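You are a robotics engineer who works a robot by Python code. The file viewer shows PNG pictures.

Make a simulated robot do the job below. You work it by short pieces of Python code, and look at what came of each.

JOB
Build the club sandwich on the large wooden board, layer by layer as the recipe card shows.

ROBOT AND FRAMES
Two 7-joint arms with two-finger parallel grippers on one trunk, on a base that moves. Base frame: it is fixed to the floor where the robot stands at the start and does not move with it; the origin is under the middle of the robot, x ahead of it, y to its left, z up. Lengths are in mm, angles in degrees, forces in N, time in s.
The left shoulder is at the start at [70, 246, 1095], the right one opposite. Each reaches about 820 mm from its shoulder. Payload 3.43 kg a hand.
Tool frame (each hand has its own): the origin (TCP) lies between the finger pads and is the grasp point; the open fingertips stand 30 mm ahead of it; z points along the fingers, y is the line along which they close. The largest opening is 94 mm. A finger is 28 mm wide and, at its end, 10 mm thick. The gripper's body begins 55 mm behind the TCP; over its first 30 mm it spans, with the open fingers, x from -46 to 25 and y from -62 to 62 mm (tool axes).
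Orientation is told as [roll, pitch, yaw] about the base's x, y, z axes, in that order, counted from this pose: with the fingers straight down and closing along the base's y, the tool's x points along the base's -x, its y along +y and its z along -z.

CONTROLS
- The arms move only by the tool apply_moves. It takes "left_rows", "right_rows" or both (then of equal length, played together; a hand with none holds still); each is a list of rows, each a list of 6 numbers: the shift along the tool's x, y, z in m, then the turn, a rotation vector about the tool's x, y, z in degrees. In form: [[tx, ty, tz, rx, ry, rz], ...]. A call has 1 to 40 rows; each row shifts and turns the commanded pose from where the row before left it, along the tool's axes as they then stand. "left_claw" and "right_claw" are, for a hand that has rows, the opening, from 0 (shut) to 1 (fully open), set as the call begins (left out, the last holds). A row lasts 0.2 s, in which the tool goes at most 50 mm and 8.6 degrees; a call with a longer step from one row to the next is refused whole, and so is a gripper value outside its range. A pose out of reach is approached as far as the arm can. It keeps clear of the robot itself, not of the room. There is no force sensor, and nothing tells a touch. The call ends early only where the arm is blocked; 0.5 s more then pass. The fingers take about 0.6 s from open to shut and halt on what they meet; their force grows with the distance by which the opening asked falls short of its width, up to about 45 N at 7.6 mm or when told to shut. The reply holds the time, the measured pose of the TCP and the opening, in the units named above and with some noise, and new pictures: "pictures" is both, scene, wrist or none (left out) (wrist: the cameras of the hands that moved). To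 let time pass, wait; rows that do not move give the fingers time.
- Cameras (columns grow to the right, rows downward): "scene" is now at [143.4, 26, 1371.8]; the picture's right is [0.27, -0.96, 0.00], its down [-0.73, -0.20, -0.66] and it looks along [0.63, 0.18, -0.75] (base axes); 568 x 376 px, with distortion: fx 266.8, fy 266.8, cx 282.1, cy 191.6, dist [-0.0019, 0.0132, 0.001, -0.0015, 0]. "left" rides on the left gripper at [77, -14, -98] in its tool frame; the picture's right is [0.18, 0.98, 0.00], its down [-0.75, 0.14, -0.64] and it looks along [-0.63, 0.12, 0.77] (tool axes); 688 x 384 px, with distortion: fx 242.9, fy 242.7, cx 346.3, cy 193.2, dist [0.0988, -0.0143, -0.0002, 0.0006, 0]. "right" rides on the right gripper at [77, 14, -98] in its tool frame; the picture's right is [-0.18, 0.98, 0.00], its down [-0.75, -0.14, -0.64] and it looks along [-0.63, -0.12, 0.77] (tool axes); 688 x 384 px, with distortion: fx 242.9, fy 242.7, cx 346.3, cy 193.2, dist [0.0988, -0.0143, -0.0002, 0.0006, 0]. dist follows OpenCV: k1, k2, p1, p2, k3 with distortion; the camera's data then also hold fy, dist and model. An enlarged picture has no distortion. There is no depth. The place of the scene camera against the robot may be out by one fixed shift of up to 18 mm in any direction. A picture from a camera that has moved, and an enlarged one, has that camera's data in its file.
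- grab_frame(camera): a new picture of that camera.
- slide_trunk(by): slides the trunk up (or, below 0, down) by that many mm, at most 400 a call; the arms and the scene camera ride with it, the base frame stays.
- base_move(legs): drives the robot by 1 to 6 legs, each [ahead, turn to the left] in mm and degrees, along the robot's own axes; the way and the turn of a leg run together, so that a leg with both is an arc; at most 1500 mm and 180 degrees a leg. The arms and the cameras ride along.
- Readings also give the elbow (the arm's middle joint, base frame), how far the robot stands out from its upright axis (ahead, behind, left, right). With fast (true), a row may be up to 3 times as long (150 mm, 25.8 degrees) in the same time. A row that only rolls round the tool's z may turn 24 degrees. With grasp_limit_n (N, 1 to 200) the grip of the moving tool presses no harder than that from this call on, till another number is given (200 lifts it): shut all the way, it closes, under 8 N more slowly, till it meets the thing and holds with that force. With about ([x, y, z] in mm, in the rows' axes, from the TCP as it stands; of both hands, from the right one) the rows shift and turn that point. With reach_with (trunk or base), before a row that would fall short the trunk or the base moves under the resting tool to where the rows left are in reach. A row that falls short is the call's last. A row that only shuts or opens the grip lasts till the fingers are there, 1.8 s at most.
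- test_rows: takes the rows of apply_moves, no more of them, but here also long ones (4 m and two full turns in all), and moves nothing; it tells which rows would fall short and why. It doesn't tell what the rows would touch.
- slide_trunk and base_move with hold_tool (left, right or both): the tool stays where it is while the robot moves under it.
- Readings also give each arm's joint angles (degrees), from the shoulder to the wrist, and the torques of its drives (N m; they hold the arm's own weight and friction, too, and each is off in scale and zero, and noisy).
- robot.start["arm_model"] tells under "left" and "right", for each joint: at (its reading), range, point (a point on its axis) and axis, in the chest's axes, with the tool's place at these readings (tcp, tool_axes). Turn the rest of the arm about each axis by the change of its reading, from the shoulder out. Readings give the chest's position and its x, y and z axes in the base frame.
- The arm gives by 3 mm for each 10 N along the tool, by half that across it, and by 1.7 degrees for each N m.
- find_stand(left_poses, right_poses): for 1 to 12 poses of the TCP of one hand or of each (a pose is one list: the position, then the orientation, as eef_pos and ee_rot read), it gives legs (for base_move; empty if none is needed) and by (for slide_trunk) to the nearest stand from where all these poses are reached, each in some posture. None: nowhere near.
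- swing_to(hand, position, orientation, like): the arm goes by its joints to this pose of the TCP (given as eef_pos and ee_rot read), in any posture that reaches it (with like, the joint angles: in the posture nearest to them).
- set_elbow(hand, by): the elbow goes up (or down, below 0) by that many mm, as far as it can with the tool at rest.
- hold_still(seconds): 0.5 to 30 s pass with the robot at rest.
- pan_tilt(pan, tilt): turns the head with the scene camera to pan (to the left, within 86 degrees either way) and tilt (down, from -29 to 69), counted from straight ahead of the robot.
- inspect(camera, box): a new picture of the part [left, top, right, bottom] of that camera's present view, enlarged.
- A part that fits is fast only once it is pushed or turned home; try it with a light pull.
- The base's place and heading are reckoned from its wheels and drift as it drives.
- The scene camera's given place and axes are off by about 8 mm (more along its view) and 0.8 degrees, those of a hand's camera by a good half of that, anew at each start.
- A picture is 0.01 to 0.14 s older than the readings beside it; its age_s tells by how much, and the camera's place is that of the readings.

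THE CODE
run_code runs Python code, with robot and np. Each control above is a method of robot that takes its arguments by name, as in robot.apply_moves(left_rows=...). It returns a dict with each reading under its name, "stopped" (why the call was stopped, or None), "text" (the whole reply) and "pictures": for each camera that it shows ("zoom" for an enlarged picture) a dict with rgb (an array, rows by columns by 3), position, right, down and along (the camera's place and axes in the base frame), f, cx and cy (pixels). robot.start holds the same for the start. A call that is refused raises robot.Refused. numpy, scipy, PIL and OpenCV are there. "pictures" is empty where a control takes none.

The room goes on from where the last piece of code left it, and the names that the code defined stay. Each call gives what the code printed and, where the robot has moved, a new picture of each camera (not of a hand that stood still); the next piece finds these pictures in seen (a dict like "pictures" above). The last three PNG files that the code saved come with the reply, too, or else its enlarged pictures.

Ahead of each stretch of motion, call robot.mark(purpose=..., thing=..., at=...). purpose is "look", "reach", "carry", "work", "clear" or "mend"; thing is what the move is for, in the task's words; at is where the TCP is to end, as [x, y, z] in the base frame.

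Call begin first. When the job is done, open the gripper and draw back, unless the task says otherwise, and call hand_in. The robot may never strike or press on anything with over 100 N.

Request:
begin()

```text
The code runs in /workdir/runs/start0.
t: 0.0
left_eef_pos: [511.1, 310.7, 1165.2]
left_ee_rot: [0.0, 0.0, 0.0]
left_grip_width: 94.0
left_joint angles: [163.7, 1.5, -9.0, 80.3, 32.0, -100.4, 21.8]
left_joint torques: [14.06, -3.76, 0.71, -8.0, -0.1, -0.08, -0.26]
left_elbow: [180.6, 259.3, 1360.5]
right_eef_pos: [341.9, -110.2, 1145.1]
right_ee_rot: [0.1, 0.0, -0.1]
right_grip_width: 94.1
right_joint angles: [149.4, 40.3, 71.3, 115.0, 101.0, 113.8, -149.1]
right_joint torques: [7.62, -1.1, 4.88, -4.79, 0.09, 0.12, 0.05]
right_elbow: [201.3, -412.7, 1295.5]
trunk travel left (down, up): [-675.0, 165.0]
robot x, y, heading: [-2.2, 1.7, 0.2]
stands out: [564.0, 272.0, 373.0, 483.0]
chest position: [0.3, 0.3, 1094.7]
chest axes: [[1.0, 0.0, -0.0001], [0.0, 1.0, 0.0], [0.0001, 0.0, 1.0]]
head pan, tilt: [15.6, 48.8]
at 0 s; pictures: scene, right, left
```

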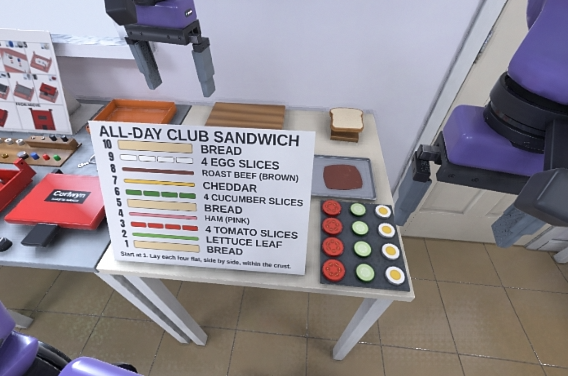

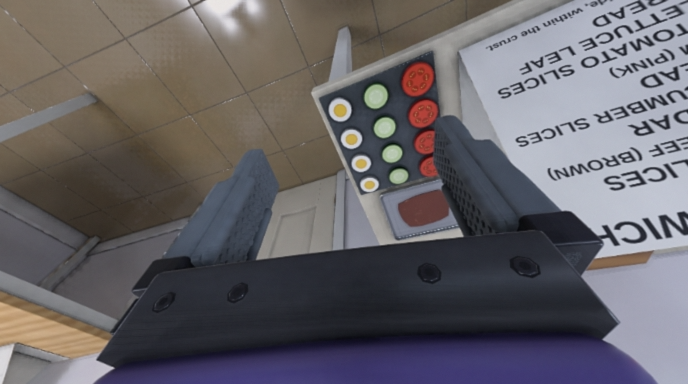

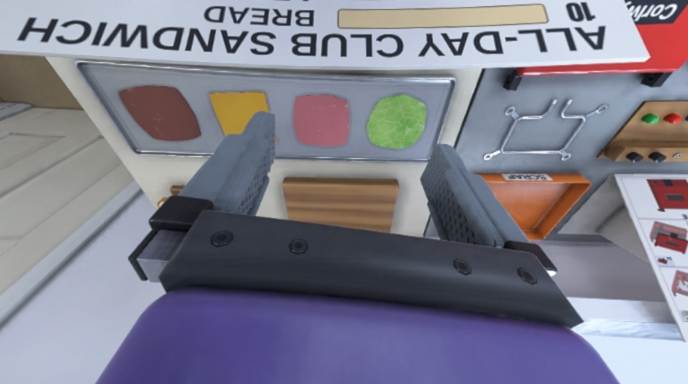

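```python
import numpy as np, cv2
from PIL import Image
print(robot.start.keys())
print(robot.start['text'])
print(robot.start['arm_model'])
for k,p in robot.start['pictures'].items():
    print(k,{a:b for a,b in p.items() if a!='rgb'})
r=robot.inspect(camera='scene',box=[80,110,330,290])
Image.fromarray(r['pictures']['zoom']['rgb']).save('a.png')
r=robot.inspect(camera='scene',box=[200,85,420,305])
Image.fromarray(r['pictures']['zoom']['rgb']).save('b.png')
print({a:b for a,b in r['pictures']['zoom'].items() if a!='rgb'}, r['pictures']['zoom']['rgb'].shape)
r=robot.inspect(camera='left',box=[60,30,480,250])
Image.fromarray(r['pictures']['zoom']['rgb']).save('c.png')
```

```text
dict_keys(['stopped', 'text', 't', 'left_eef_pos', 'left_ee_rot', 'left_grip_width', 'left_joint angles', 'left_joint torques', 'left_elbow', 'right_eef_pos', 'right_ee_rot', 'right_grip_width', 'right_joint angles', 'right_joint torques', 'right_elbow', 'trunk travel left (down, up)', 'robot x, y, heading', 'stands out', 'chest position', 'chest axes', 'head pan, tilt', 'pictures', 'arm_model'])
t: 0.0
left_eef_pos: [511.1, 310.7, 1165.2]
left_ee_rot: [0.0, 0.0, 0.0]
left_grip_width: 94.0
left_joint angles: [163.7, 1.5, -9.0, 80.3, 32.0, -100.4, 21.8]
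left_joint torques: [14.06, -3.76, 0.71, -8.0, -0.1, -0.08, -0.26]
left_elbow: [180.6, 259.3, 1360.5]
right_eef_pos: [341.9, -110.2, 1145.1]
right_ee_rot: [0.1, 0.0, -0.1]
right_grip_width: 94.1
right_joint angles: [149.4, 40.3, 71.3, 115.0, 101.0, 113.8, -149.1]
right_joint torques: [7.62, -1.1, 4.88, -4.79, 0.09, 0.12, 0.05]
right_elbow: [201.3, -412.7, 1295.5]
trunk travel left (down, up): [-675.0, 165.0]
robot x, y, heading: [-2.2, 1.7, 0.2]
stands out: [564.0, 272.0, 373.0, 483.0]
chest position: [0.3, 0.3, 1094.7]
chest axes: [[1.0, 0.0, -0.0001], [0.0, 1.0, 0.0], [0.0001, 0.0, 1.0]]
head pan, tilt: [15.6, 48.8]
{'left': {'at': [163.74, 1.52, -8.97, 80.27, 32.04, -100.38, 21.8], 'range': [[-66.0, 170.0], [-23.0, 147.0], [-147.0, 147.0], [2.0, 144.0], [-164.0, 164.0], [-164.0, 164.0], [-172.0, 172.0]], 'point': [[69.9, 177.1, 0.1], [69.9, 246.3, 0.1], [94.2, 248.6, 83.4], [179.0, 258.6, 269.6], [287.4, 275.5, 286.9], [510.5, 311.4, 260.9], [510.5, 311.4, 205.9]], 'axis': [[0.0, -1.0, 0.0], [-0.96, 0.0, 0.2799], [-0.2798, -0.0265, -0.9597], [-0.157, 0.9874, 0.0185], [-0.9808, -0.1581, 0.1143], [-0.3222, -0.804, 0.4999], [-0.0008, 0.0, 1.0]], 'slides': [False, False, False, False, False, False, False], 'tcp': [510.6, 311.4, 70.9], 'tool_axes': [[-1.0, 0.0002, -0.0008], [0.0002, 1.0, 0.0], [0.0008, 0.0, -1.0]]}, 'right': {'at': [149.38, 40.29, 71.25, 114.96, 101.04, 113.76, -149.13], 'range': [[-66.0, 170.0], [-23.0, 147.0], [-147.0, 147.0], [2.0, 144.0], [-164.0, 164.0], [-164.0, 164.0], [-172.0, 172.0]], 'point': [[69.9, -177.1, 0.1], [69.9, -246.3, 0.1], [103.6, -302.5, 57.1], [199.8, -412.1, 200.9], [257.2, -321.2, 228.7], [341.2, -110.2, 240.7], [341.3, -110.2, 185.7]], 'axis': [[0.0, -1.0, 0.0], [0.8606, 0.0, -0.5092], [0.3884, -0.6467, 0.6565], [-0.7091, 0.2451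, 0.6611], [0.3696, 0.9277, 0.0525], [-0.443, 0.744, -0.5003], [0.0007, 0.0003, -1.0]], 'slides': [False, False, False, False, False, False, False], 'tcp': [341.4, -110.1, 50.7], 'tool_axes': [[-1.0, 0.0013, -0.0007], [0.0013, 1.0, 0.0003], [0.0007, 0.0003, -1.0]]}}
scene {'position': array([ 143.4,   26. , 1371.8]), 'right': array([ 0.2687, -0.9632,  0.    ]), 'down': array([-0.7253, -0.2023, -0.658 ]), 'along': array([ 0.6338,  0.1768, -0.753 ]), 'f': 266.8, 'cx': 282.1, 'cy': 191.6, 'fy': 266.8, 'dist': array([-0.0019,  0.0132,  0.001 , -0.0015,  0.    ]), 'model': 'radial', 'age_s': 0.117}
right {'position': array([ 264.4,  -96.2, 1242.7]), 'right': array([0.1847, 0.9828, 0.0013]), 'down': array([ 0.7534, -0.1426,  0.6419]), 'along': array([ 0.6311, -0.1176, -0.7668]), 'f': 242.9, 'cx': 346.3, 'cy': 193.2, 'fy': 242.7, 'dist': array([ 0.0988, -0.0143, -0.0002,  0.0006,  0.    ]), 'model': 'radial', 'age_s': 0.132}
left {'position': array([ 432.8,  297.3, 1264.1]), 'right': array([-1.834e-01,  9.831e-01,  2.000e-04]), 'down': array([0.7532, 0.1404, 0.6426]), 'along': array([ 0.6317,  0.118 , -0.7661]), 'f': 242.9, 'cx': 346.3, 'cy': 193.2, 'fy': 242.7, 'dist': array([ 0.0988, -0.0143, -0.0002,  0.0006,  0.    ]), 'model': 'radial', 'age_s': 0.119}
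{'position': array([ 143.4,   26. , 1371.8]), 'right': array([ 0.2687, -0.9632,  0.    ]), 'down': array([-0.7253, -0.2023, -0.658 ]), 'along': array([ 0.6338,  0.1768, -0.753 ]), 'f': 456.5, 'cx': 235.9, 'cy': 182.6, 'age_s': 0.117} (377, 568, 3)
at 0 s; pictures: a.png, b.png, c.png
```

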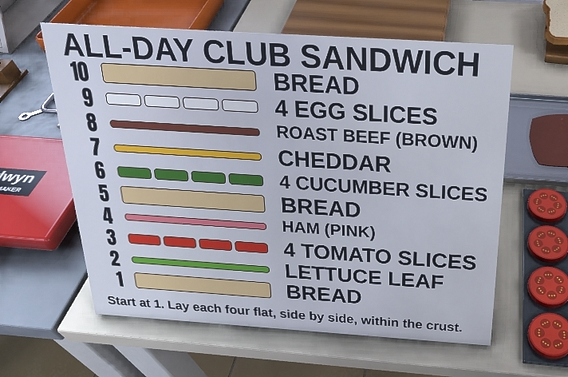

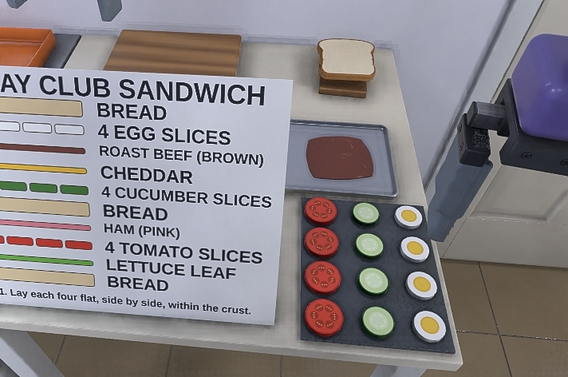

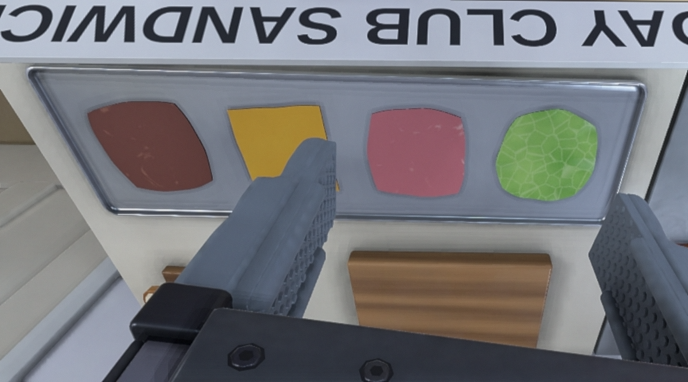

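```python
def zoom(cam,box,name=None):
    r=robot.inspect(camera=cam,box=box)
    p=r['pictures']['zoom']
    if name: Image.fromarray(p['rgb']).save(name)
    return p
Z={}
Z['bread']=zoom('scene',[305,92,390,160],'a.png')
Z['slices']=zoom('scene',[300,190,425,305],'b.png')
Z['rs']=zoom('right',[300,20,500,250],'c.png')
for k in Z: print(k,{a:b for a,b in Z[k].items() if a!='rgb'},Z[k]['rgb'].shape)
```

```text
bread {'position': array([ 143.4,   26. , 1371.8]), 'right': array([ 0.2687, -0.9632,  0.    ]), 'down': array([-0.7253, -0.2023, -0.658 ]), 'along': array([ 0.6338,  0.1768, -0.753 ]), 'f': 1474.3, 'cx': -78.2, 'cy': 551.2, 'age_s': 0.117} (377, 568, 3)
slices {'position': array([ 143.4,   26. , 1371.8]), 'right': array([ 0.2687, -0.9632,  0.    ]), 'down': array([-0.7253, -0.2023, -0.658 ]), 'along': array([ 0.6338,  0.1768, -0.753 ]), 'f': 873.5, 'cx': 20.2, 'cy': 5.5, 'age_s': 0.117} (377, 568, 3)
rs {'position': array([ 264.4,  -96.2, 1242.7]), 'right': array([0.1847, 0.9828, 0.0013]), 'down': array([ 0.7534, -0.1426,  0.6419]), 'along': array([ 0.6311, -0.1176, -0.7668]), 'f': 418.0, 'cx': 256.2, 'cy': 285.1, 'age_s': 0.132} (382, 688, 3)
at 0 s; pictures: a.png, b.png, c.png
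```

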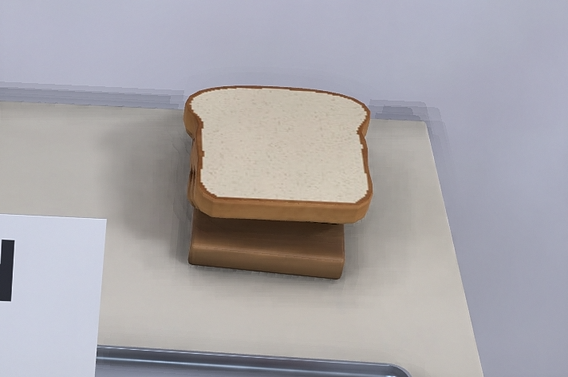

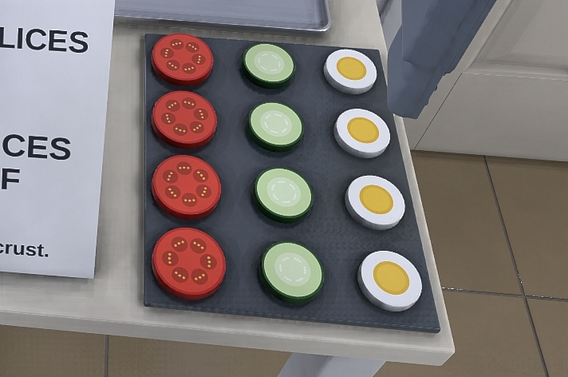

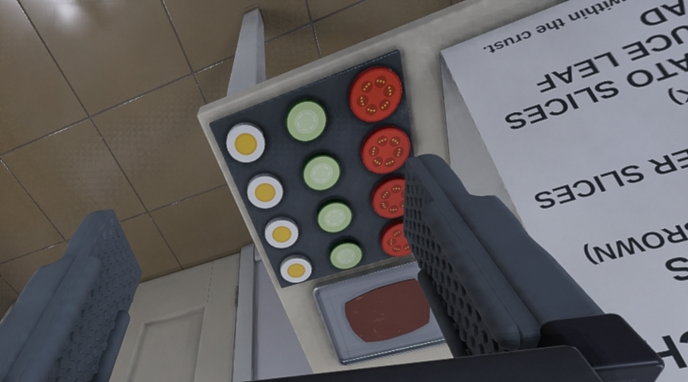

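```python
def ray(p,u,v):
    if 'dist' in p and p['dist'] is not None:
        K=np.array([[p['f'],0,p['cx']],[0,p.get('fy',p['f']),p['cy']],[0,0,1.]])
        xy=cv2.undistortPointsIter(np.array([[[u,v]]],float),K,np.array(p['dist'],float),None,None,(cv2.TERM_CRITERIA_COUNT|cv2.TERM_CRITERIA_EPS,100,1e-9))[0,0]
    else:
        xy=[(u-p['cx'])/p['f'],(v-p['cy'])/p['f']]
    d=np.array(p['right'])*xy[0]+np.array(p['down'])*xy[1]+np.array(p['along'])
    return np.array(p['position'],float),d/np.linalg.norm(d)
def tri(*obs):
    A=np.zeros((3,3));b=np.zeros(3);R=[]
    for p,u,v in obs:
        o,d=ray(p,u,v);M=np.eye(3)-np.outer(d,d);A+=M;b+=M@o;R.append((o,M))
    x=np.linalg.solve(A,b)
    return np.round(x,1),[round(float(np.linalg.norm(M@(x-o))),1) for o,M in R]
def onz(p,u,v,z):
    o,d=ray(p,u,v);return o+d*(z-o[2])/d[2]
def proj(p,X):
    X=np.atleast_2d(np.array(X,float))-np.array(p['position'])
    c=np.stack([X@np.array(p['right']),X@np.array(p['down']),X@np.array(p['along'])],1)
    K=np.array([[p['f'],0,p['cx']],[0,p.get('fy',p['f']),p['cy']],[0,0,1.]])
    d=np.array(p['dist'],float) if 'dist' in p else np.zeros(5)
    return cv2.projectPoints(c,np.zeros(3),np.zeros(3),K,d)[0][:,0]
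np.set_printoptions(suppress=True,precision=1,linewidth=160)
s,r=Z['slices'],Z['rs']
for n,a,b in [('egg0',(391,279),(245,143)),('egg1',(376,201),(265,191)),('egg2',(362,131),(282,234)),('egg3',(351,69),(296,270)),('cu0',(293,269),(306,121)),('cu1',(284,192),(321,173)),('cu2',(276,123),(335,217)),('cu3',(269,62),(346,255)),('t0',(189,260),(376,95)),('t1',(186,183),(386,151)),('slate',(439,330),(210,122)),('slate',(144,304),(400,49))]:
    print(n,tri((s,*a),(r,*b)))
Z['card_s']=zoom('scene',[80,110,330,290])
Z['card_r']=zoom('right',[440,0,688,280],'a.png')
Z['card_l']=zoom('left',[0,0,688,120],'b.png')
Z['tray_l']=zoom('left',[60,30,480,250])
Z['board_s']=zoom('scene',[195,85,305,150],'c.png')
```

```text
egg0 (array([ 404.8, -128. ,  881.4]), [5.5, 5.5])
egg1 (array([ 456.9, -119.6,  876.9]), [5.7, 5.7])
egg2 (array([ 516.2, -112.1,  865.5]), [5.5, 5.5])
egg3 (array([ 573.4, -104.2,  858.9]), [5.7, 5.7])
cu0 (array([397.9, -73.1, 876.3]), [5.6, 5.6])
cu1 (array([452. , -64.5, 869.7]), [5.8, 5.8])
cu2 (array([504.9, -54.8, 867.5]), [5.9, 5.9])
cu3 (array([560.9, -45.7, 861.7]), [6.2, 6.2])
t0 (array([389.2, -12.7, 871.6]), [5.6, 5.6])
t1 (array([443.,  -3., 867.]), [5.9, 5.9])
slate (array([ 379. , -152.4,  887.1]), [5.2, 5.2])
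slate (array([359.5,   8.3, 862.4]), [5.1, 5.1])
at 0 s; pictures: a.png, b.png, c.png
```

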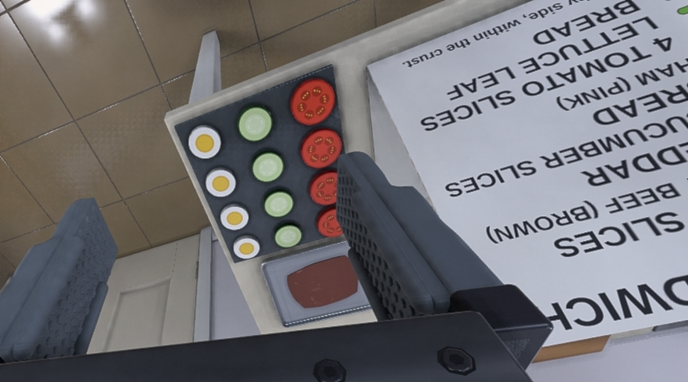

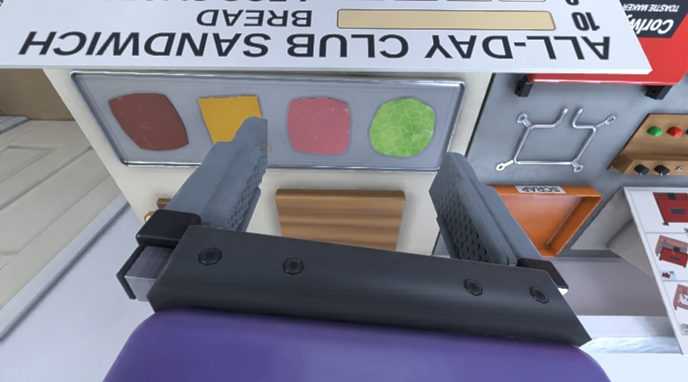

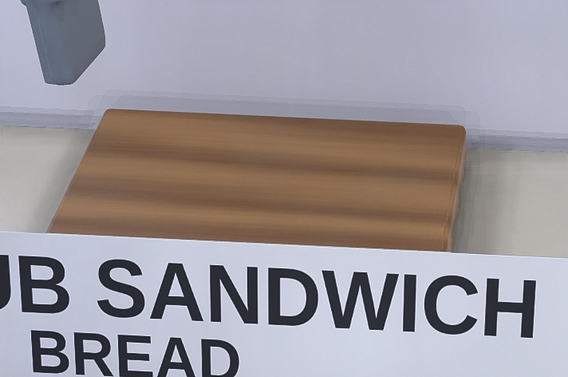

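```python
Z['beef_s']=zoom('scene',[305,145,385,205],'a.png')
Z['beef_l']=zoom('left',[65,45,235,175],'b.png')
Z['beef_r']=zoom('right',[365,165,475,255],'c.png')
```

```text
at 0 s; pictures: a.png, b.png, c.png
```

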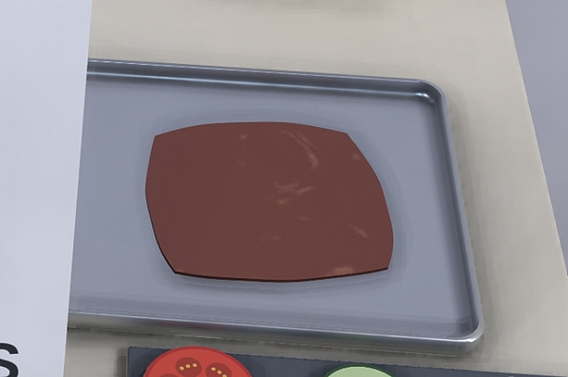

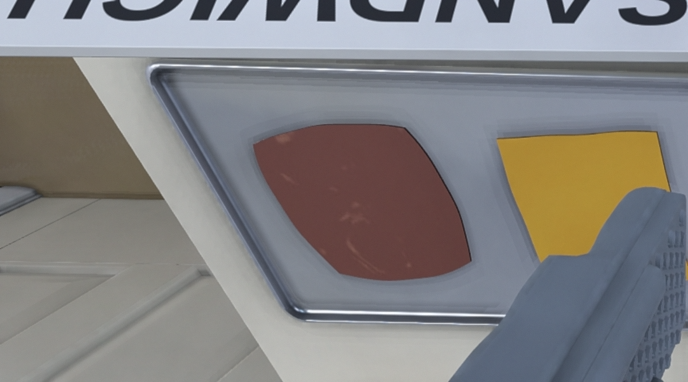

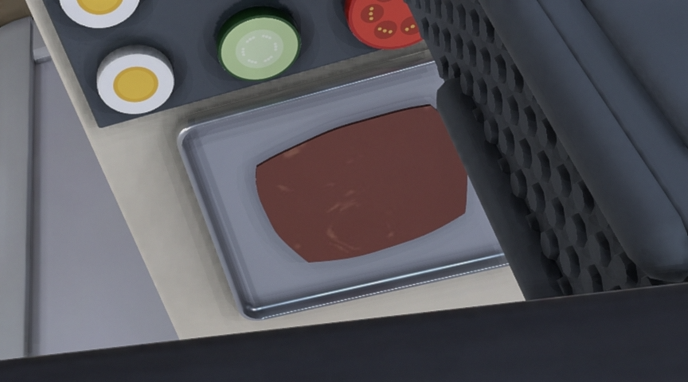

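```python
s,l,r=Z['beef_s'],Z['beef_l'],Z['beef_r']
beef=[((388,268),(253,145),(257,167)),((175,272),(405,127),(430,106)),((155,136),(471,261),(465,213)),((346,133),(339,273),(308,261))]
for a,b,c in beef:
    print(tri((s,*a),(l,*b),(r,*c)),'lr',tri((l,*b),(r,*c)),'sl',tri((s,*a),(l,*b)))
S=robot.start['pictures']
cs=Z['card_s'];cl=Z['card_l']
print('card TL',tri((cs,41,23),(cl,651,72)))
print('card TR',tri((cs,515,44),(Z['card_r'],656,307)))
print('card BR',tri((cs,490,345),(Z['card_r'],367,66)))
for z in (840,850,860):
  print(z)
  for n,uv in dict(tblNL=(97,268),tblNR=(414,295),tblFR=(372,112),boardFL=(214,103),boardFR=(285,107),cardBL=(114,259),cardBR=(305,275)).items():
    print(n,onz(S['scene'],*uv,z))
Z['a']=zoom('left',[0,0,140,110],'a.png')
Z['b']=zoom('left',[560,0,688,110],'b.png')
Z['c']=zoom('scene',[70,100,150,290],'c.png')
```

```text
(array([654.2, -47.9, 834.6]), [9.8, 10.4, 1.4]) lr (array([652.5, -47.1, 829.1]), [5.5, 5.5]) sl (array([652.3, -45.9, 837.1]), [10.0, 10.0])
(array([627.7,  40.4, 834.7]), [9.9, 10.9, 1.3]) lr (array([625.8,  42.2, 829.4]), [5.8, 5.8]) sl (array([626. ,  41.7, 836.9]), [10.4, 10.4])
(array([707.8,  62.7, 835.9]), [9.6, 11.0, 1.4]) lr (array([706.1,  64.6, 831.2]), [6.1, 6.1]) sl (array([706.4,  63.4, 836.7]), [10.3, 10.3])
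(array([732.7, -22.7, 835.4]), [9.8, 10.8, 1.5]) lr (array([731.1, -21.9, 830.1]), [5.9, 5.9]) sl (array([730.3, -21. , 837.7]), [10.3, 10.3])
card TL (array([ 442.2,  467.1, 1099.5]), [3.1, 3.1])
card TR (array([ 408.6,   59. , 1160.4]), [15.7, 15.7])
card BR (array([368. ,  41.4, 860.1]), [5.1, 5.1])
840
tblNL [280.6 469.  840. ]
tblNR [ 399.9 -173.5  840. ]
tblFR [1043.4  -58.2  840. ]
boardFL [945.7 513.2 840. ]
boardFR [990.7 251.2 840. ]
cardBL [307.5 448.6 840. ]
cardBR [382.1  43.1 840. ]
850
tblNL [278.  460.6 850. ]
tblNR [ 395.1 -169.7  850. ]
tblFR [1026.5  -56.6  850. ]
boardFL [930.6 504.  850. ]
boardFR [974.8 246.9 850. ]
cardBL [304.4 440.6 850. ]
cardBR [377.7  42.8 850. ]
860
tblNL [275.4 452.3 860. ]
tblNR [ 390.3 -166.   860. ]
tblFR [1009.6  -55.   860. ]
boardFL [915.5 494.8 860. ]
boardFR [958.9 242.7 860. ]
cardBL [301.3 432.7 860. ]
cardBR [373.2  42.4 860. ]
at 0 s; pictures: a.png, b.png, c.png
```

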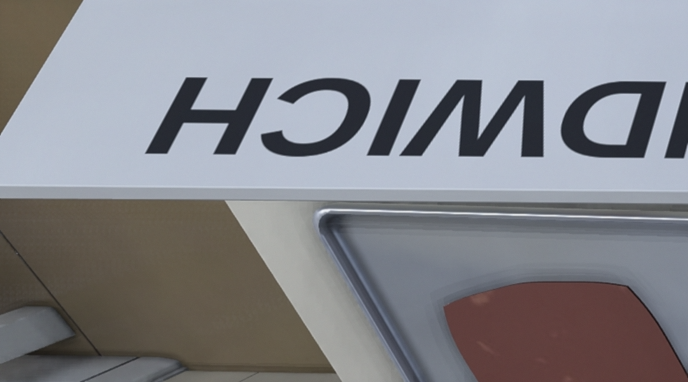

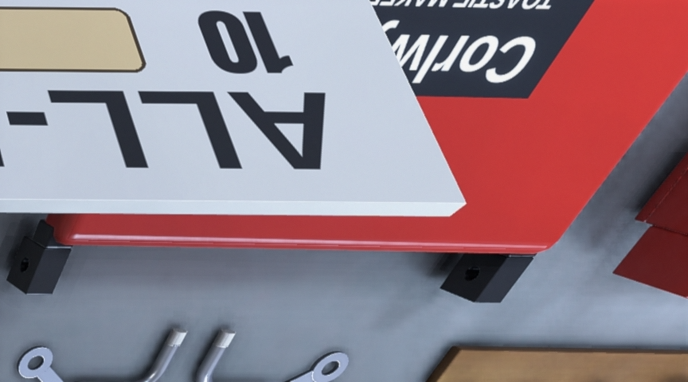

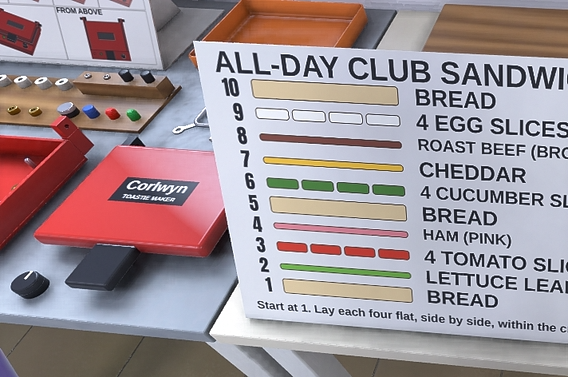

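```python
robot.mark(purpose='look',thing='floor beside the table',at=[342,-110,1145])
r=robot.pan_tilt(pan=-35,tilt=66)
P1=r['pictures']['scene']
print(r['text'])
print({a:b for a,b in P1.items() if a!='rgb'})
Image.fromarray(P1['rgb']).resize((1136,752),Image.LANCZOS).save('a.png')
```

```text
t: 1.6
left_eef_pos: [511.1, 310.6, 1165.2]
left_ee_rot: [0.0, 0.0, 0.0]
left_grip_width: 94.0
left_joint angles: [163.7, 1.5, -9.0, 80.3, 32.0, -100.4, 21.8]
left_joint torques: [14.31, -3.75, 1.15, -7.87, -0.1, -0.11, -0.22]
left_elbow: [180.6, 259.3, 1360.5]
right_eef_pos: [341.9, -110.2, 1145.1]
right_ee_rot: [0.1, 0.0, -0.1]
right_grip_width: 94.1
right_joint angles: [149.4, 40.3, 71.3, 115.0, 101.0, 113.8, -149.1]
right_joint torques: [7.55, -1.33, 4.65, -4.92, 0.05, 0.13, 0.05]
right_elbow: [201.3, -412.7, 1295.5]
trunk travel left (down, up): [-675.0, 165.0]
robot x, y, heading: [-2.2, 1.7, 0.2]
stands out: [564.0, 272.0, 373.0, 483.0]
chest position: [0.3, 0.3, 1094.7]
chest axes: [[1.0, 0.0, -0.0001], [0.0, 1.0, 0.0], [0.0001, 0.0, 1.0]]
head pan, tilt: [-35.1, 66.0]
{'position': array([ 108.3,  -40.8, 1346.4]), 'right': array([-0.6, -0.8,  0. ]), 'down': array([-0.7,  0.5, -0.4]), 'along': array([ 0.3, -0.2, -0.9]), 'f': 266.8, 'cx': 282.1, 'cy': 191.6, 'fy': 266.8, 'dist': array([-0.,  0.,  0., -0.,  0.]), 'model': 'radial', 'age_s': 0.113}
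at 2 s; pictures: scene, a.png
```

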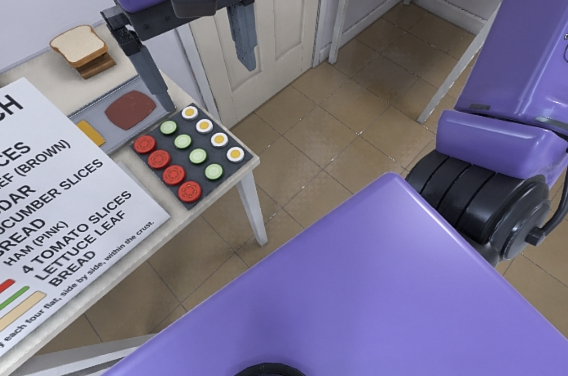

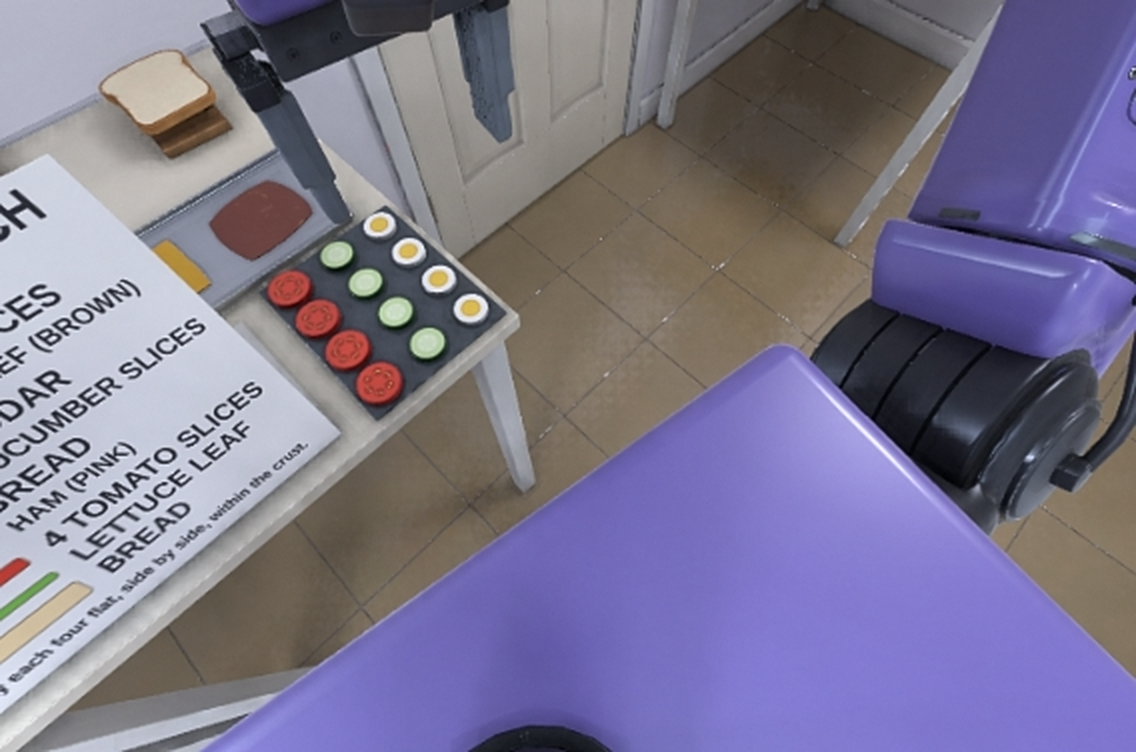

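```python
for n,uv in dict(leg=(527,490),leg2=(840,243),leg3=(665,127),door1=(470,250),door2=(630,133),corner=(812,5),w2=(950,68)).items():
    print(n,onz(P1,uv[0]/2,uv[1]/2,0))
print('tbl corner',onz(P1,520/2,317/2,830))
print('card TR',tri((P1,48/2,155/2),(Z['card_s'],515,44)))
for z in(825,830):
  for n,uv in dict(lettuce=(397,122),ham=(322,120),ched=(240,115),beef=(161,113),boardNR=(284,178),boardNL=(399,179),trayNR=(75,62),trayFR=(136,154),trayNL=(457,78),trayFL=(431,162)).items():
    print(z,n,onz(S['left'],*uv,z+(15 if 'board' in n else 3)))
print('bread',tri((S['scene'],346,118),(P1,160/2,90/2)), onz(S['scene'],346,118,900))
def fs(**k):
    try:
        r=robot.find_stand(**k);print(r['text'])
    except robot.Refused as e: print('ref',e)
fs(right_poses=[[880,355,860,0,0,0]])
fs(left_poses=[[880,355,860,0,0,0]])
fs(right_poses=[[880,355,860,0,0,0],[900,30,880,0,0,0],[420,-130,860,0,0,0],[610,400,860,0,0,0]])
```

```text
leg [ 410.2 -137.7    0. ]
leg2 [  496.  -1369.1     0. ]
leg3 [ 1202.3 -1242.4     0. ]
door1 [1137.4 -405.7    0. ]
door2 [ 1249.9 -1123.5     0. ]
corner [ 1388.7 -2158.8     0. ]
w2 [  825.2 -2301.6     0. ]
tbl corner [ 391.3 -178.9  830. ]
card TR (array([ 543.6,   75.3, 1078.9]), [2.8, 2.8])
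825 lettuce [604.9 425.5 828. ]
825 ham [626.2 287.6 828. ]
825 ched [646.1 141.6 828. ]
825 beef [671.1  10.1 828. ]
825 boardNR [765.1 223.  840. ]
825 boardNL [722.2 467.3 840. ]
825 trayNR [613.6 -85.2 828. ]
825 trayFR [769.4 -59.2 828. ]
825 trayNL [517.9 497.  828. ]
825 trayFL [676.2 522.9 828. ]
830 lettuce [602.9 424.  833. ]
830 ham [624.  287.7 833. ]
830 ched [643.7 143.4 833. ]
830 beef [668.3  13.4 833. ]
830 boardNR [761.2 223.8 845. ]
830 boardNL [718.8 465.3 845. ]
830 trayNR [611.5 -80.8 833. ]
830 trayFR [765.5 -55.1 833. ]
830 trayNL [517.  494.7 833. ]
830 trayFL [673.4 520.3 833. ]
bread (array([1003.4,   29.1,  821.2]), [3.8, 3.8]) [885.8  27.3 900. ]
legs: [[0.0, 33.7], [270.4, 0.0], [0.0, 26.3]]
by: 100.0
legs: [[0.0, 33.7], [270.4, 0.0], [0.0, -63.7]]
by: 100.0
legs: [[0.0, 33.7], [270.4, 0.0], [0.0, 26.3]]
by: 100.0
at 2 s; pictures: scene
```

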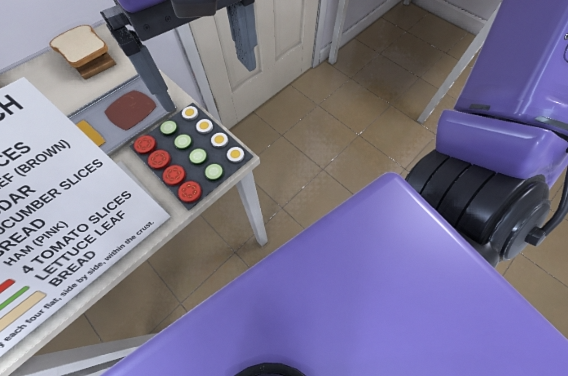

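```python
def legs2pose(legs,p0=(0,0,0)):
    x,y,h=p0
    for a,t in legs:
        if abs(t)<1e-6:
            x+=a*np.cos(np.radians(h));y+=a*np.sin(np.radians(h))
        else:
            R=a/np.radians(t)
            x+=R*(np.sin(np.radians(h+t))-np.sin(np.radians(h)));y-=R*(np.cos(np.radians(h+t))-np.cos(np.radians(h)))
        h+=t
    return np.array([x,y,h])
TA=np.radians(10.0);E1=np.array([np.cos(TA),np.sin(TA)]);E2=np.array([-np.sin(TA),np.cos(TA)]);T0=np.array([398,-178.])
def tf(xy): d=np.array(xy[:2])-T0;return np.array([d@E1,d@E2])
def fs(**k):
    try:
        r=robot.find_stand(**k)
        if r.get('legs') is None: print(k,r['text']);return
        p=legs2pose(r['legs']);print(k,'->',p,'by',r['by'],'table frame',tf(p))
    except robot.Refused as e: print('ref',e)
for P in ([820,345,860],[900,30,880],[1000,355,860],[1000,500,860],[1300,400,860],[1000,0,860],[1100,-300,860],[950,250,860]):
    fs(right_poses=[P+[0,0,0]])
    fs(left_poses=[P+[0,0,0]])
for n,p in dict(lettuce=(603,424),ham=(624,288),ched=(644,143),beef=(675,10),bNR=(761,224),bNL=(719,465),bFR=(990,251),bFL=(945,513),bread=(886,27),cardTR=(543,75),cardTL=(442,467),cardBR=(386,43)).items(): print(n,tf(p))
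```

```text
{'right_poses': [[820, 345, 860, 0, 0, 0]]} -> [150. 150.  60.] by 0.0 table frame [-187.3  366.1]
{'left_poses': [[820, 345, 860, 0, 0, 0]]} -> [149.9  75.1 -30. ] by 0.0 table frame [-200.3  292.3]
{'right_poses': [[900, 30, 880, 0, 0, 0]]} -> [149.9  75.1  60. ] by 0.0 table frame [-200.3  292.3]
{'left_poses': [[900, 30, 880, 0, 0, 0]]} -> [ 450. -525.    0.] by 0.0 table frame [  -9.  -350.8]
{'right_poses': [[1000, 355, 860, 0, 0, 0]]} legs: None
by: None
{'left_poses': [[1000, 355, 860, 0, 0, 0]]} -> [ 750. -300.    0.] by 0.0 table frame [ 325.5 -181.3]
{'right_poses': [[1000, 500, 860, 0, 0, 0]]} legs: None
by: None
{'left_poses': [[1000, 500, 860, 0, 0, 0]]} -> [ 750. -300.    0.] by 0.0 table frame [ 325.5 -181.3]
{'right_poses': [[1300, 400, 860, 0, 0, 0]]} legs: None
by: None
{'left_poses': [[1300, 400, 860, 0, 0, 0]]} legs: None
by: None
{'right_poses': [[1000, 0, 860, 0, 0, 0]]} -> [ 750. -300.   30.] by 0.0 table frame [ 325.5 -181.3]
{'left_poses': [[1000, 0, 860, 0, 0, 0]]} -> [ 525. -450.    0.] by 0.0 table frame [  77.9 -289.9]
{'right_poses': [[1100, -300, 860, 0, 0, 0]]} -> [ 674.7 -375.5    0. ] by 0.0 table frame [ 238.2 -242.6]
{'left_poses': [[1100, -300, 860, 0, 0, 0]]} -> [ 599.8 -450.3    0. ] by 0.0 table frame [ 151.4 -303.2]
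{'right_poses': [[950, 250, 860, 0, 0, 0]]} -> [225. 150.  60.] by 100.0 table frame [-113.4  353.1]
{'left_poses': [[950, 250, 860, 0, 0, 0]]} -> [ 674.7 -375.5    0. ] by 0.0 table frame [ 238.2 -242.6]
lettuce [306.4 557.3]
ham [303.5 419.7]
ched [298.  273.4]
beef [305.4 137. ]
bNR [427.3 332.9]
bNL [427.8 577.5]
bFR [657.5 319.7]
bFL [658.7 585.5]
bread [516.2 117.1]
cardTR [186.7 224. ]
cardTL [155.3 627.6]
cardBR [ 26.6 219.7]
at 2 s; pictures: scene
```

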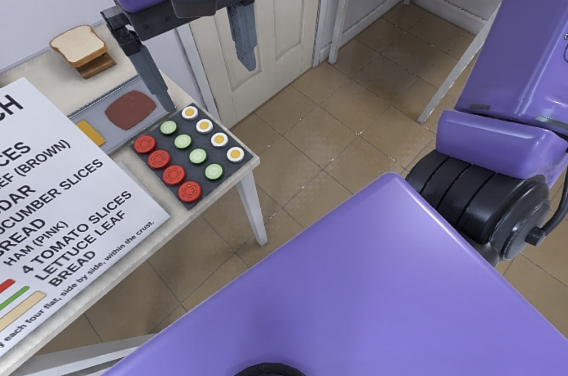

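```python
Z['bread2']=zoom('scene',[35,10,135,90],'a.png')
Z['bread_l']=zoom('left',[130,160,230,230],'b.png')
Z['cardside']=zoom('right',[430,20,540,200],'c.png')
for z in (1150,1170,1190): print(onz(P1,392,175,z),onz(P1,110,372,z),onz(P1,566,330,z))
```

```text
[ 139.8 -174.4 1150. ] [ 141.2   64.9 1150. ] [  -5.3 -185.2 1150. ]
[ 136.6 -160.8 1170. ] [ 137.9   54.2 1170. ] [   6.3 -170.5 1170. ]
[ 133.4 -147.2 1190. ] [ 134.5   43.4 1190. ] [  17.9 -155.8 1190. ]
at 2 s; pictures: a.png, b.png, c.png
```

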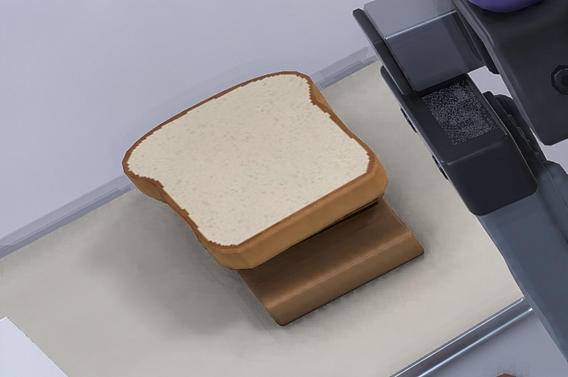

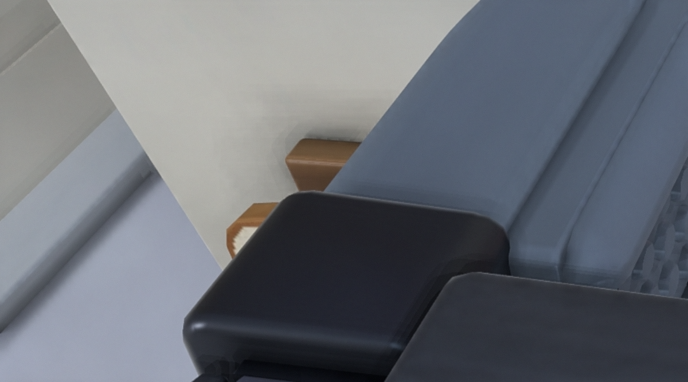

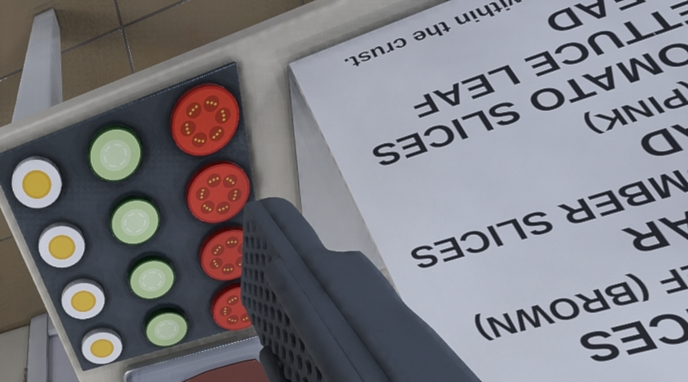

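```python
b1,b2,bl=Z['bread'],Z['bread2'],Z['bread_l']
print('bread NR',tri((b1,370,197),(b2,374,156),(bl,230,236)))
print('small board NR top',tri((b1,343,264),(b2,423,245),(bl,287,160)))
print('small board NR bot',tri((b1,340,279),(b2,424,254),(bl,303,139)))
for z in (880,890,900):
    pts=[onz(b1,*uv,z) for uv in [(211,197),(356,205),(201,180),(372,190),(199,125),(361,130),(184,106),(369,110),(275,87)]]
    print(z,np.array([tf(p) for p in pts]).tolist())
from scipy.spatial.transform import Rotation as Rot
from scipy.optimize import least_squares
AM=robot.start['arm_model']
def fk(hand,q,allpts=False):
    m=AM[hand];Rm=np.eye(3);t=np.zeros(3);pts=[]
    for i in range(7):
        a=np.array(m['axis'][i]);a=a/np.linalg.norm(a);p=np.array(m['point'][i])
        pts.append(Rm@p+t)
        Ri=Rot.from_rotvec(a*np.radians(q[i]-m['at'][i])).as_matrix()
        t=Rm@(p-Ri@p)+t;Rm=Rm@Ri
    P=Rm@np.array(m['tcp'])+t;R=Rm@np.array(m['tool_axes']).T
    return (P,R,np.array(pts)) if allpts else (P,R)
R0=np.diag([-1.,1,-1])
def rpy2R(rpy): return Rot.from_euler('xyz',rpy,degrees=True).as_matrix()@R0
def R2rpy(R): return Rot.from_matrix(R@R0.T).as_euler('xyz',degrees=True)
print(fk('right',AM['right']['at'],True))
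```

```text
bread NR (array([865.3, -27.9, 878.6]), [8.8, 4.0, 12.4])
small board NR top (array([856.6, -23.7, 836. ]), [10.2, 3.0, 8.9])
small board NR bot (array([853.1, -22. , 829.4]), [9.3, 2.6, 11.6])
880 [[490.68287343590106, 151.23208767466699], [490.99796335211045, 71.03167551592072], [506.48601553254747, 156.37939760117843], [506.2026304428628, 60.706122993585915], [562.2848419526517, 156.0778762144869], [566.3133510101031, 61.02542686638621], [581.8709332139344, 164.53770120328213], [588.3181599948008, 54.17357122632431], [608.3728332580565, 108.7871038704196]]
890 [[476.3276335190902, 153.14098397344338], [476.6363165642909, 74.57132440027554], [491.8094429175535, 158.18363123369798], [491.53182002977394, 64.45572617892353], [546.4736856365577, 157.88824082274238], [550.4202811304173, 64.76853749635987], [565.6615237205064, 166.17604822331484], [571.9776560161986, 58.05600384979253], [591.624548204561, 111.55905392690742]]
900 [[461.97239360227945, 155.04988027221978], [462.27466977647134, 78.11097328463038], [477.1328703025595, 159.98786486621756], [476.8610096166848, 68.2053293642612], [530.6625293204638, 159.69860543099782], [534.5272112507312, 68.51164812633354], [549.4521142270784, 167.8143952433476], [555.6371520375964, 61.938436473260765], [574.8762631510654, 114.33100398339528]]
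(array([ 341.4, -110.1,   50.7]), array([[-1.,  0.,  0.],
       [ 0.,  1.,  0.],
       [-0.,  0., -1.]]), array([[  69.9, -177.1,    0.1],
       [  69.9, -246.3,    0.1],
       [ 103.6, -302.5,   57.1],
       [ 199.8, -412.1,  200.9],
       [ 257.2, -321.2,  228.7],
       [ 341.2, -110.2,  240.7],
       [ 341.3, -110.2,  185.7]]))
at 2 s; pictures: none, as the robot has not moved
```

```python
r=robot.test_rows(right_rows=[[-0.1,-0.3,0.3,0,0,0]])
print({k:v for k,v in r.items() if k!='pictures'})
r=robot.test_rows(right_rows=[[-0.1,-0.3,0.3,0,0,0],[-0.3,-0.1,0.0,0,0,0]])
print(r['text'])
def ik(hand,P,R,q0,elb=None,w=0.02):
    m=AM[hand];lo,hi=np.array(m['range']).T
    q0=np.clip(q0,lo+2.1,hi-2.1)
    def f(q):
        p,Rr,pts=fk(hand,q,True)
        e=[p-P,np.degrees(Rot.from_matrix(Rr@R.T).as_rotvec())*3,w*(q-q0)]
        if elb is not None: e.append(0.01*(pts[3]-elb))
        return np.concatenate(e)
    s=least_squares(f,q0,bounds=(lo+2,hi-2),max_nfev=60)
    return s.x,np.linalg.norm(s.fun[:6])
import time
t=time.time();print(ik('right',np.array([440,-410,-250.]),R0,np.array(AM['right']['at'])));print(time.time()-t)
```

```text
{'stopped': None, 'text': 'right hand would fall short: row 1 (row 1: joint 7 at its end (1 is at the shoulder); short by 24.0 mm and 1.0 degrees; another posture of the arm reaches the last pose; with reach_with the robot looks for a place from which the rows are in reach)', 'right hand would fall short': 'row 1 (row 1: joint 7 at its end (1 is at the shoulder); short by 24.0 mm and 1.0 degrees; another posture of the arm reaches the last pose; with reach_with the robot looks for a place from which the rows are in reach)'}
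right hand would fall short: row 1, 2 (row 1: joint 7 at its end (1 is at the shoulder); short by 24.0 mm and 1.0 degrees; no clear posture reaches the last pose from here; it does with the base 200.0 mm ahead and 0.0 to the left; with reach_with the robot looks for a place from which the rows are in reach)
(array([ 152.2,   57.9,    2.5,  111.7,   89.9,   63.5, -170. ]), np.float64(8.474896002419623))
0.1948535442352295
at 2 s; pictures: scene
```

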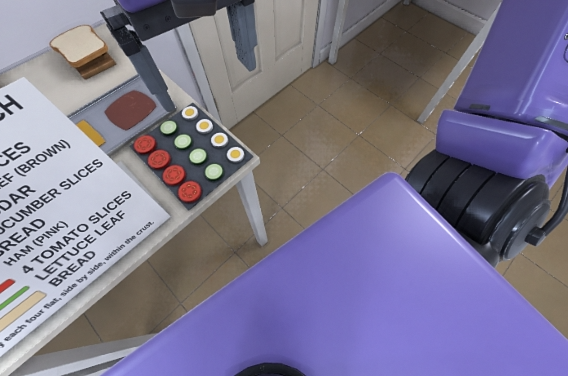

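```python
def rodr(a,th):
    K=np.array([[0,-a[2],a[1]],[a[2],0,-a[0]],[-a[1],a[0],0]]);return np.eye(3)+np.sin(th)*K+(1-np.cos(th))*K@K
MD={h:dict(ax=np.array(AM[h]['axis'])/np.linalg.norm(AM[h]['axis'],axis=1)[:,None],pt=np.array(AM[h]['point']),at=np.array(AM[h]['at']),tcp=np.array(AM[h]['tcp']),R=Rot.from_matrix(np.array(AM[h]['tool_axes']).T).as_matrix(),lo=np.array(AM[h]['range'])[:,0],hi=np.array(AM[h]['range'])[:,1]) for h in('left','right')}
def fkj(hand,q):
    m=MD[hand];Rm=np.eye(3);t=np.zeros(3);pts=np.zeros((7,3));axs=np.zeros((7,3))
    for i in range(7):
        a=m['ax'][i];p=m['pt'][i];pts[i]=Rm@p+t;axs[i]=Rm@a
        Ri=rodr(a,np.radians(q[i]-m['at'][i]));t=Rm@(p-Ri@p)+t;Rm=Rm@Ri
    P=Rm@m['tcp']+t;R=Rm@m['R']
    J=np.vstack([np.cross(axs,P-pts).T,axs.T*200])
    return P,R,pts,J
def ik(hand,P,R,q0,n=60):
    m=MD[hand];q=np.array(q0,float)
    for it in range(n):
        p,Rr,pts,J=fkj(hand,q)
        e=np.concatenate([P-p,200*Rot.from_matrix(R@Rr.T).as_rotvec()])
        if np.linalg.norm(e)<0.3: break
        dq=np.degrees(J.T@np.linalg.solve(J@J.T+25*np.eye(6),e))
        mx=np.abs(dq).max()
        if mx>20: dq*=20/mx
        q=np.clip(q+dq,m['lo']+1,m['hi']-1)
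    return q,np.linalg.norm(e),pts
rng=np.random.default_rng(0)
def allik(hand,P,R,n=40):
    m=MD[hand];out=[]
    for i in range(n):
        q,e,pts=ik(hand,P,R,rng.uniform(m['lo'],m['hi']),40)
        if e<0.5: out.append((q,pts,np.minimum(q-m['lo'],m['hi']-q).min()))
    return out
def Rz(d): return Rot.from_euler('z',d,degrees=True).as_matrix()
def Ry(d): return Rot.from_euler('y',d,degrees=True).as_matrix()
def Rx(d): return Rot.from_euler('x',d,degrees=True).as_matrix()
def toolR(yaw,lean=0): # yaw: heading in which the hand camera looks; lean>0: fingers point ahead along that heading
    return Rz(yaw)@Ry(-lean)@R0
def evalstand(a,b,h,cz,T):
    C=np.array([a,b,cz]);Rc=Rz(h)
    for n,(P,yaw,lean) in T.items():
        sols=allik('right',Rc.T@(np.array(P,float)-C),Rc.T@toolR(yaw,lean))
        s=''
        for sg in(1,-1):
            ss=[x for x in sols if x[0][5]*sg>0 and (Rc@x[1][3]+C)[0]<600]
            if ss:
                q,pts,mg=max(ss,key=lambda x:x[2]);s+=f' | {np.round(q).astype(int)} el {np.round(Rc@pts[3]+C).astype(int)} mg {mg:.0f}'
            else: s+=' | none'
        print(n,s)
T=dict(egg0=([45,40,870],135,0),egg3=([215,40,870],135,0),tom3=([215,165,870],135,10),beef=([303,137,860],90,0),let=([303,557,860],90,15),board=([542,450,880],90,0),b45=([542,450,900],45,0),b135=([542,450,900],135,0),bread=([550,110,900],90,0))
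evalstand(190,-250,115,1195,T)
```

```text
egg0  | [  72   21   82  116   37  101 -135] el [ 342  191 1105] mg 28 | [ 76  21  78 116 -80 -97 107] el [ 336  195 1122] mg 28
egg3  | none | none
tom3  | [  86   66   66  134   38   78 -147] el [ 554  153 1172] mg 10 | [ 86  66  65 134 -98 -77  77] el [ 553  153 1174] mg 10
beef  | [137  -1  -4 139 -53   5  73] el [ 289  117 1385] mg 5 | [ 137    0   -4  139  134   -5 -109] el [ 292  118 1385] mg 5
let  | [  79   -1  -78   33 -110   70  152] el [ 286  185 1133] mg 20 | [ 85  32  57  33 -51 -63  42] el [ 396  206 1157] mg 31
board  | [  72    8  -92   60 -104  103  104] el [ 333  190 1107] mg 31 | [114  62  23  60 -34 -69  25] el [ 549  154 1229] mg 56
b45  | [  55   12 -119   62  -87  126  145] el [ 364  168 1049] mg 27 | [108  70  43  62 -47 -79  78] el [ 572  138 1211] mg 60
b135  | [  64    9 -106   62  -97  116   55] el [ 341  182 1081] mg 32 | [101  72  54  62 -51 -82 -10] el [ 577  135 1200] mg 60
bread  | [ 125    7  -57  139 -101   47   56] el [ 338  163 1345] mg 5 | [  3 142 111 139 -66 -20  27] el [ 565    1 1407] mg 5
at 2 s; pictures: none, as the robot has not moved
```

```python
robot.mark(purpose='look',thing='room to turn the base',at=[342,-110,1145])
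r=robot.pan_tilt(pan=85,tilt=25)
P2=r['pictures']['scene']
Image.fromarray(P2['rgb']).resize((1136,752),Image.LANCZOS).save('a.png')
for j4 in (2,20,40,120,130,140,144):
    q=np.array(AM['right']['at']);q[3]=j4;p=fkj('right',q)[2];print(j4,np.linalg.norm(p[5]-p[1]))
```

```text
2 624.856013743155
20 624.7914186358374
40 606.7828867857148
120 365.43735532272285
130 320.07225554863004
140 272.4579560728861
144 252.88661196853107
at 4 s; pictures: scene, a.png
```

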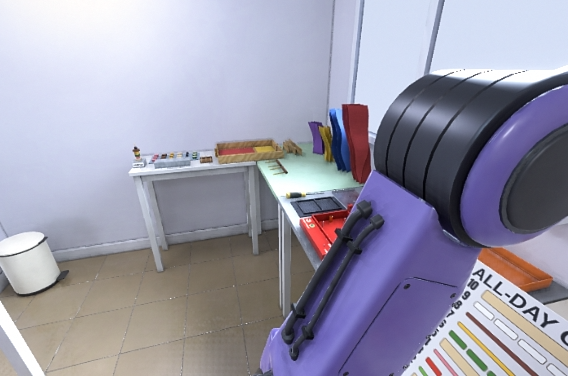

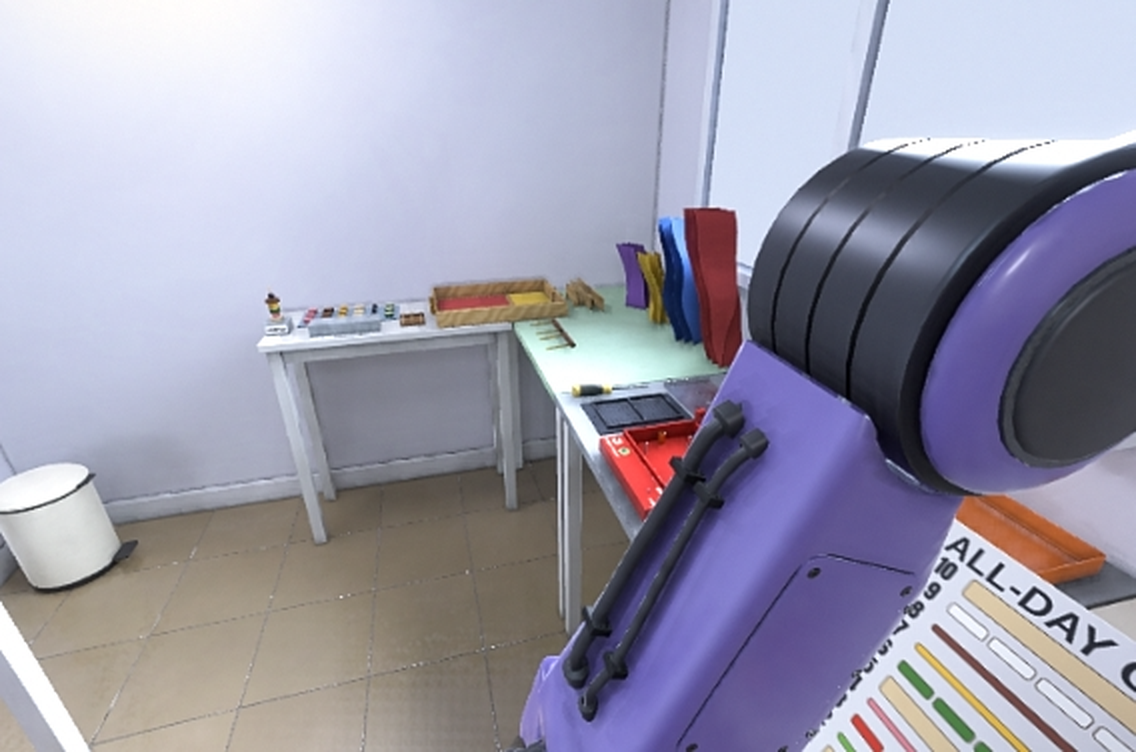

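```python
for uv in [(28,375),(0,315),(0,335),(160,270)]:
    print(uv,[onz(P2,*uv,z) for z in (0,200,400,600)])
print('max reach 625')
def bf(t): return T0+t[0]*E1+t[1]*E2
# where would the base be allowed to stand?  ask for poses that only a stand near the wanted one reaches
def probe(a,b,h):
    c=np.append(bf((a,b)),1195);Rc=Rz(h+10);L=[];Rr=[]
    for hand,lst,sg in(('left',L,1),('right',Rr,-1)):
        for ang in (-25,20,80):
            d=Rz(sg*ang)@np.array([590,0,0.]);P=c+Rc@(np.array([70,sg*246,-190])+d)
            lst.append(list(np.round(P,1))+[0,0,float(h+10+sg*ang)])
    r=robot.find_stand(left_poses=L,right_poses=Rr)
    if r['legs'] is None: print((a,b,h),None);return
    p=legs2pose(r['legs']);print((a,b,h),'->',tf(p),p[2]-10,r['by'])
for c in [(192,-267,110),(192,-230,110),(150,-230,110),(250,-200,110),(192,-267,170),(-120,-245,140),(-270,-50,110),(-361,244,110),(-361,244,50)]:
    probe(*c)
```

```text
(28, 375) [array([-1136.2,  1084.3,     0. ]), array([-967.3,  947.8,  200. ]), array([-798.4,  811.4,  400. ]), array([-629.4,  674.9,  600. ])]
(0, 315) [array([-1584.4,  1487.6,     0. ]), array([-1352.2,  1294.3,   200. ]), array([-1120.1,  1100.9,   400. ]), array([-887.9,  907.5,  600. ])]
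(0, 335) [array([-1465.1,  1339.5,     0. ]), array([-1249.8,  1167.1,   200. ]), array([-1034.4,   994.6,   400. ]), array([-819.1,  822.1,  600. ])]
(160, 270) [array([-733.4, 1805.7,    0. ]), array([-621.3, 1567.4,  200. ]), array([-509.3, 1329.2,  400. ]), array([-397.2, 1090.9,  600. ])]
max reach 625
(192, -267, 110) None
(192, -230, 110) None
(150, -230, 110) None
(250, -200, 110) None
(192, -267, 170) None
(-120, -245, 140) None
(-270, -50, 110) None
(-361, 244, 110) None
(-361, 244, 50) -> [-261.1  379. ] 50.0 100.0
at 4 s; pictures: scene
```

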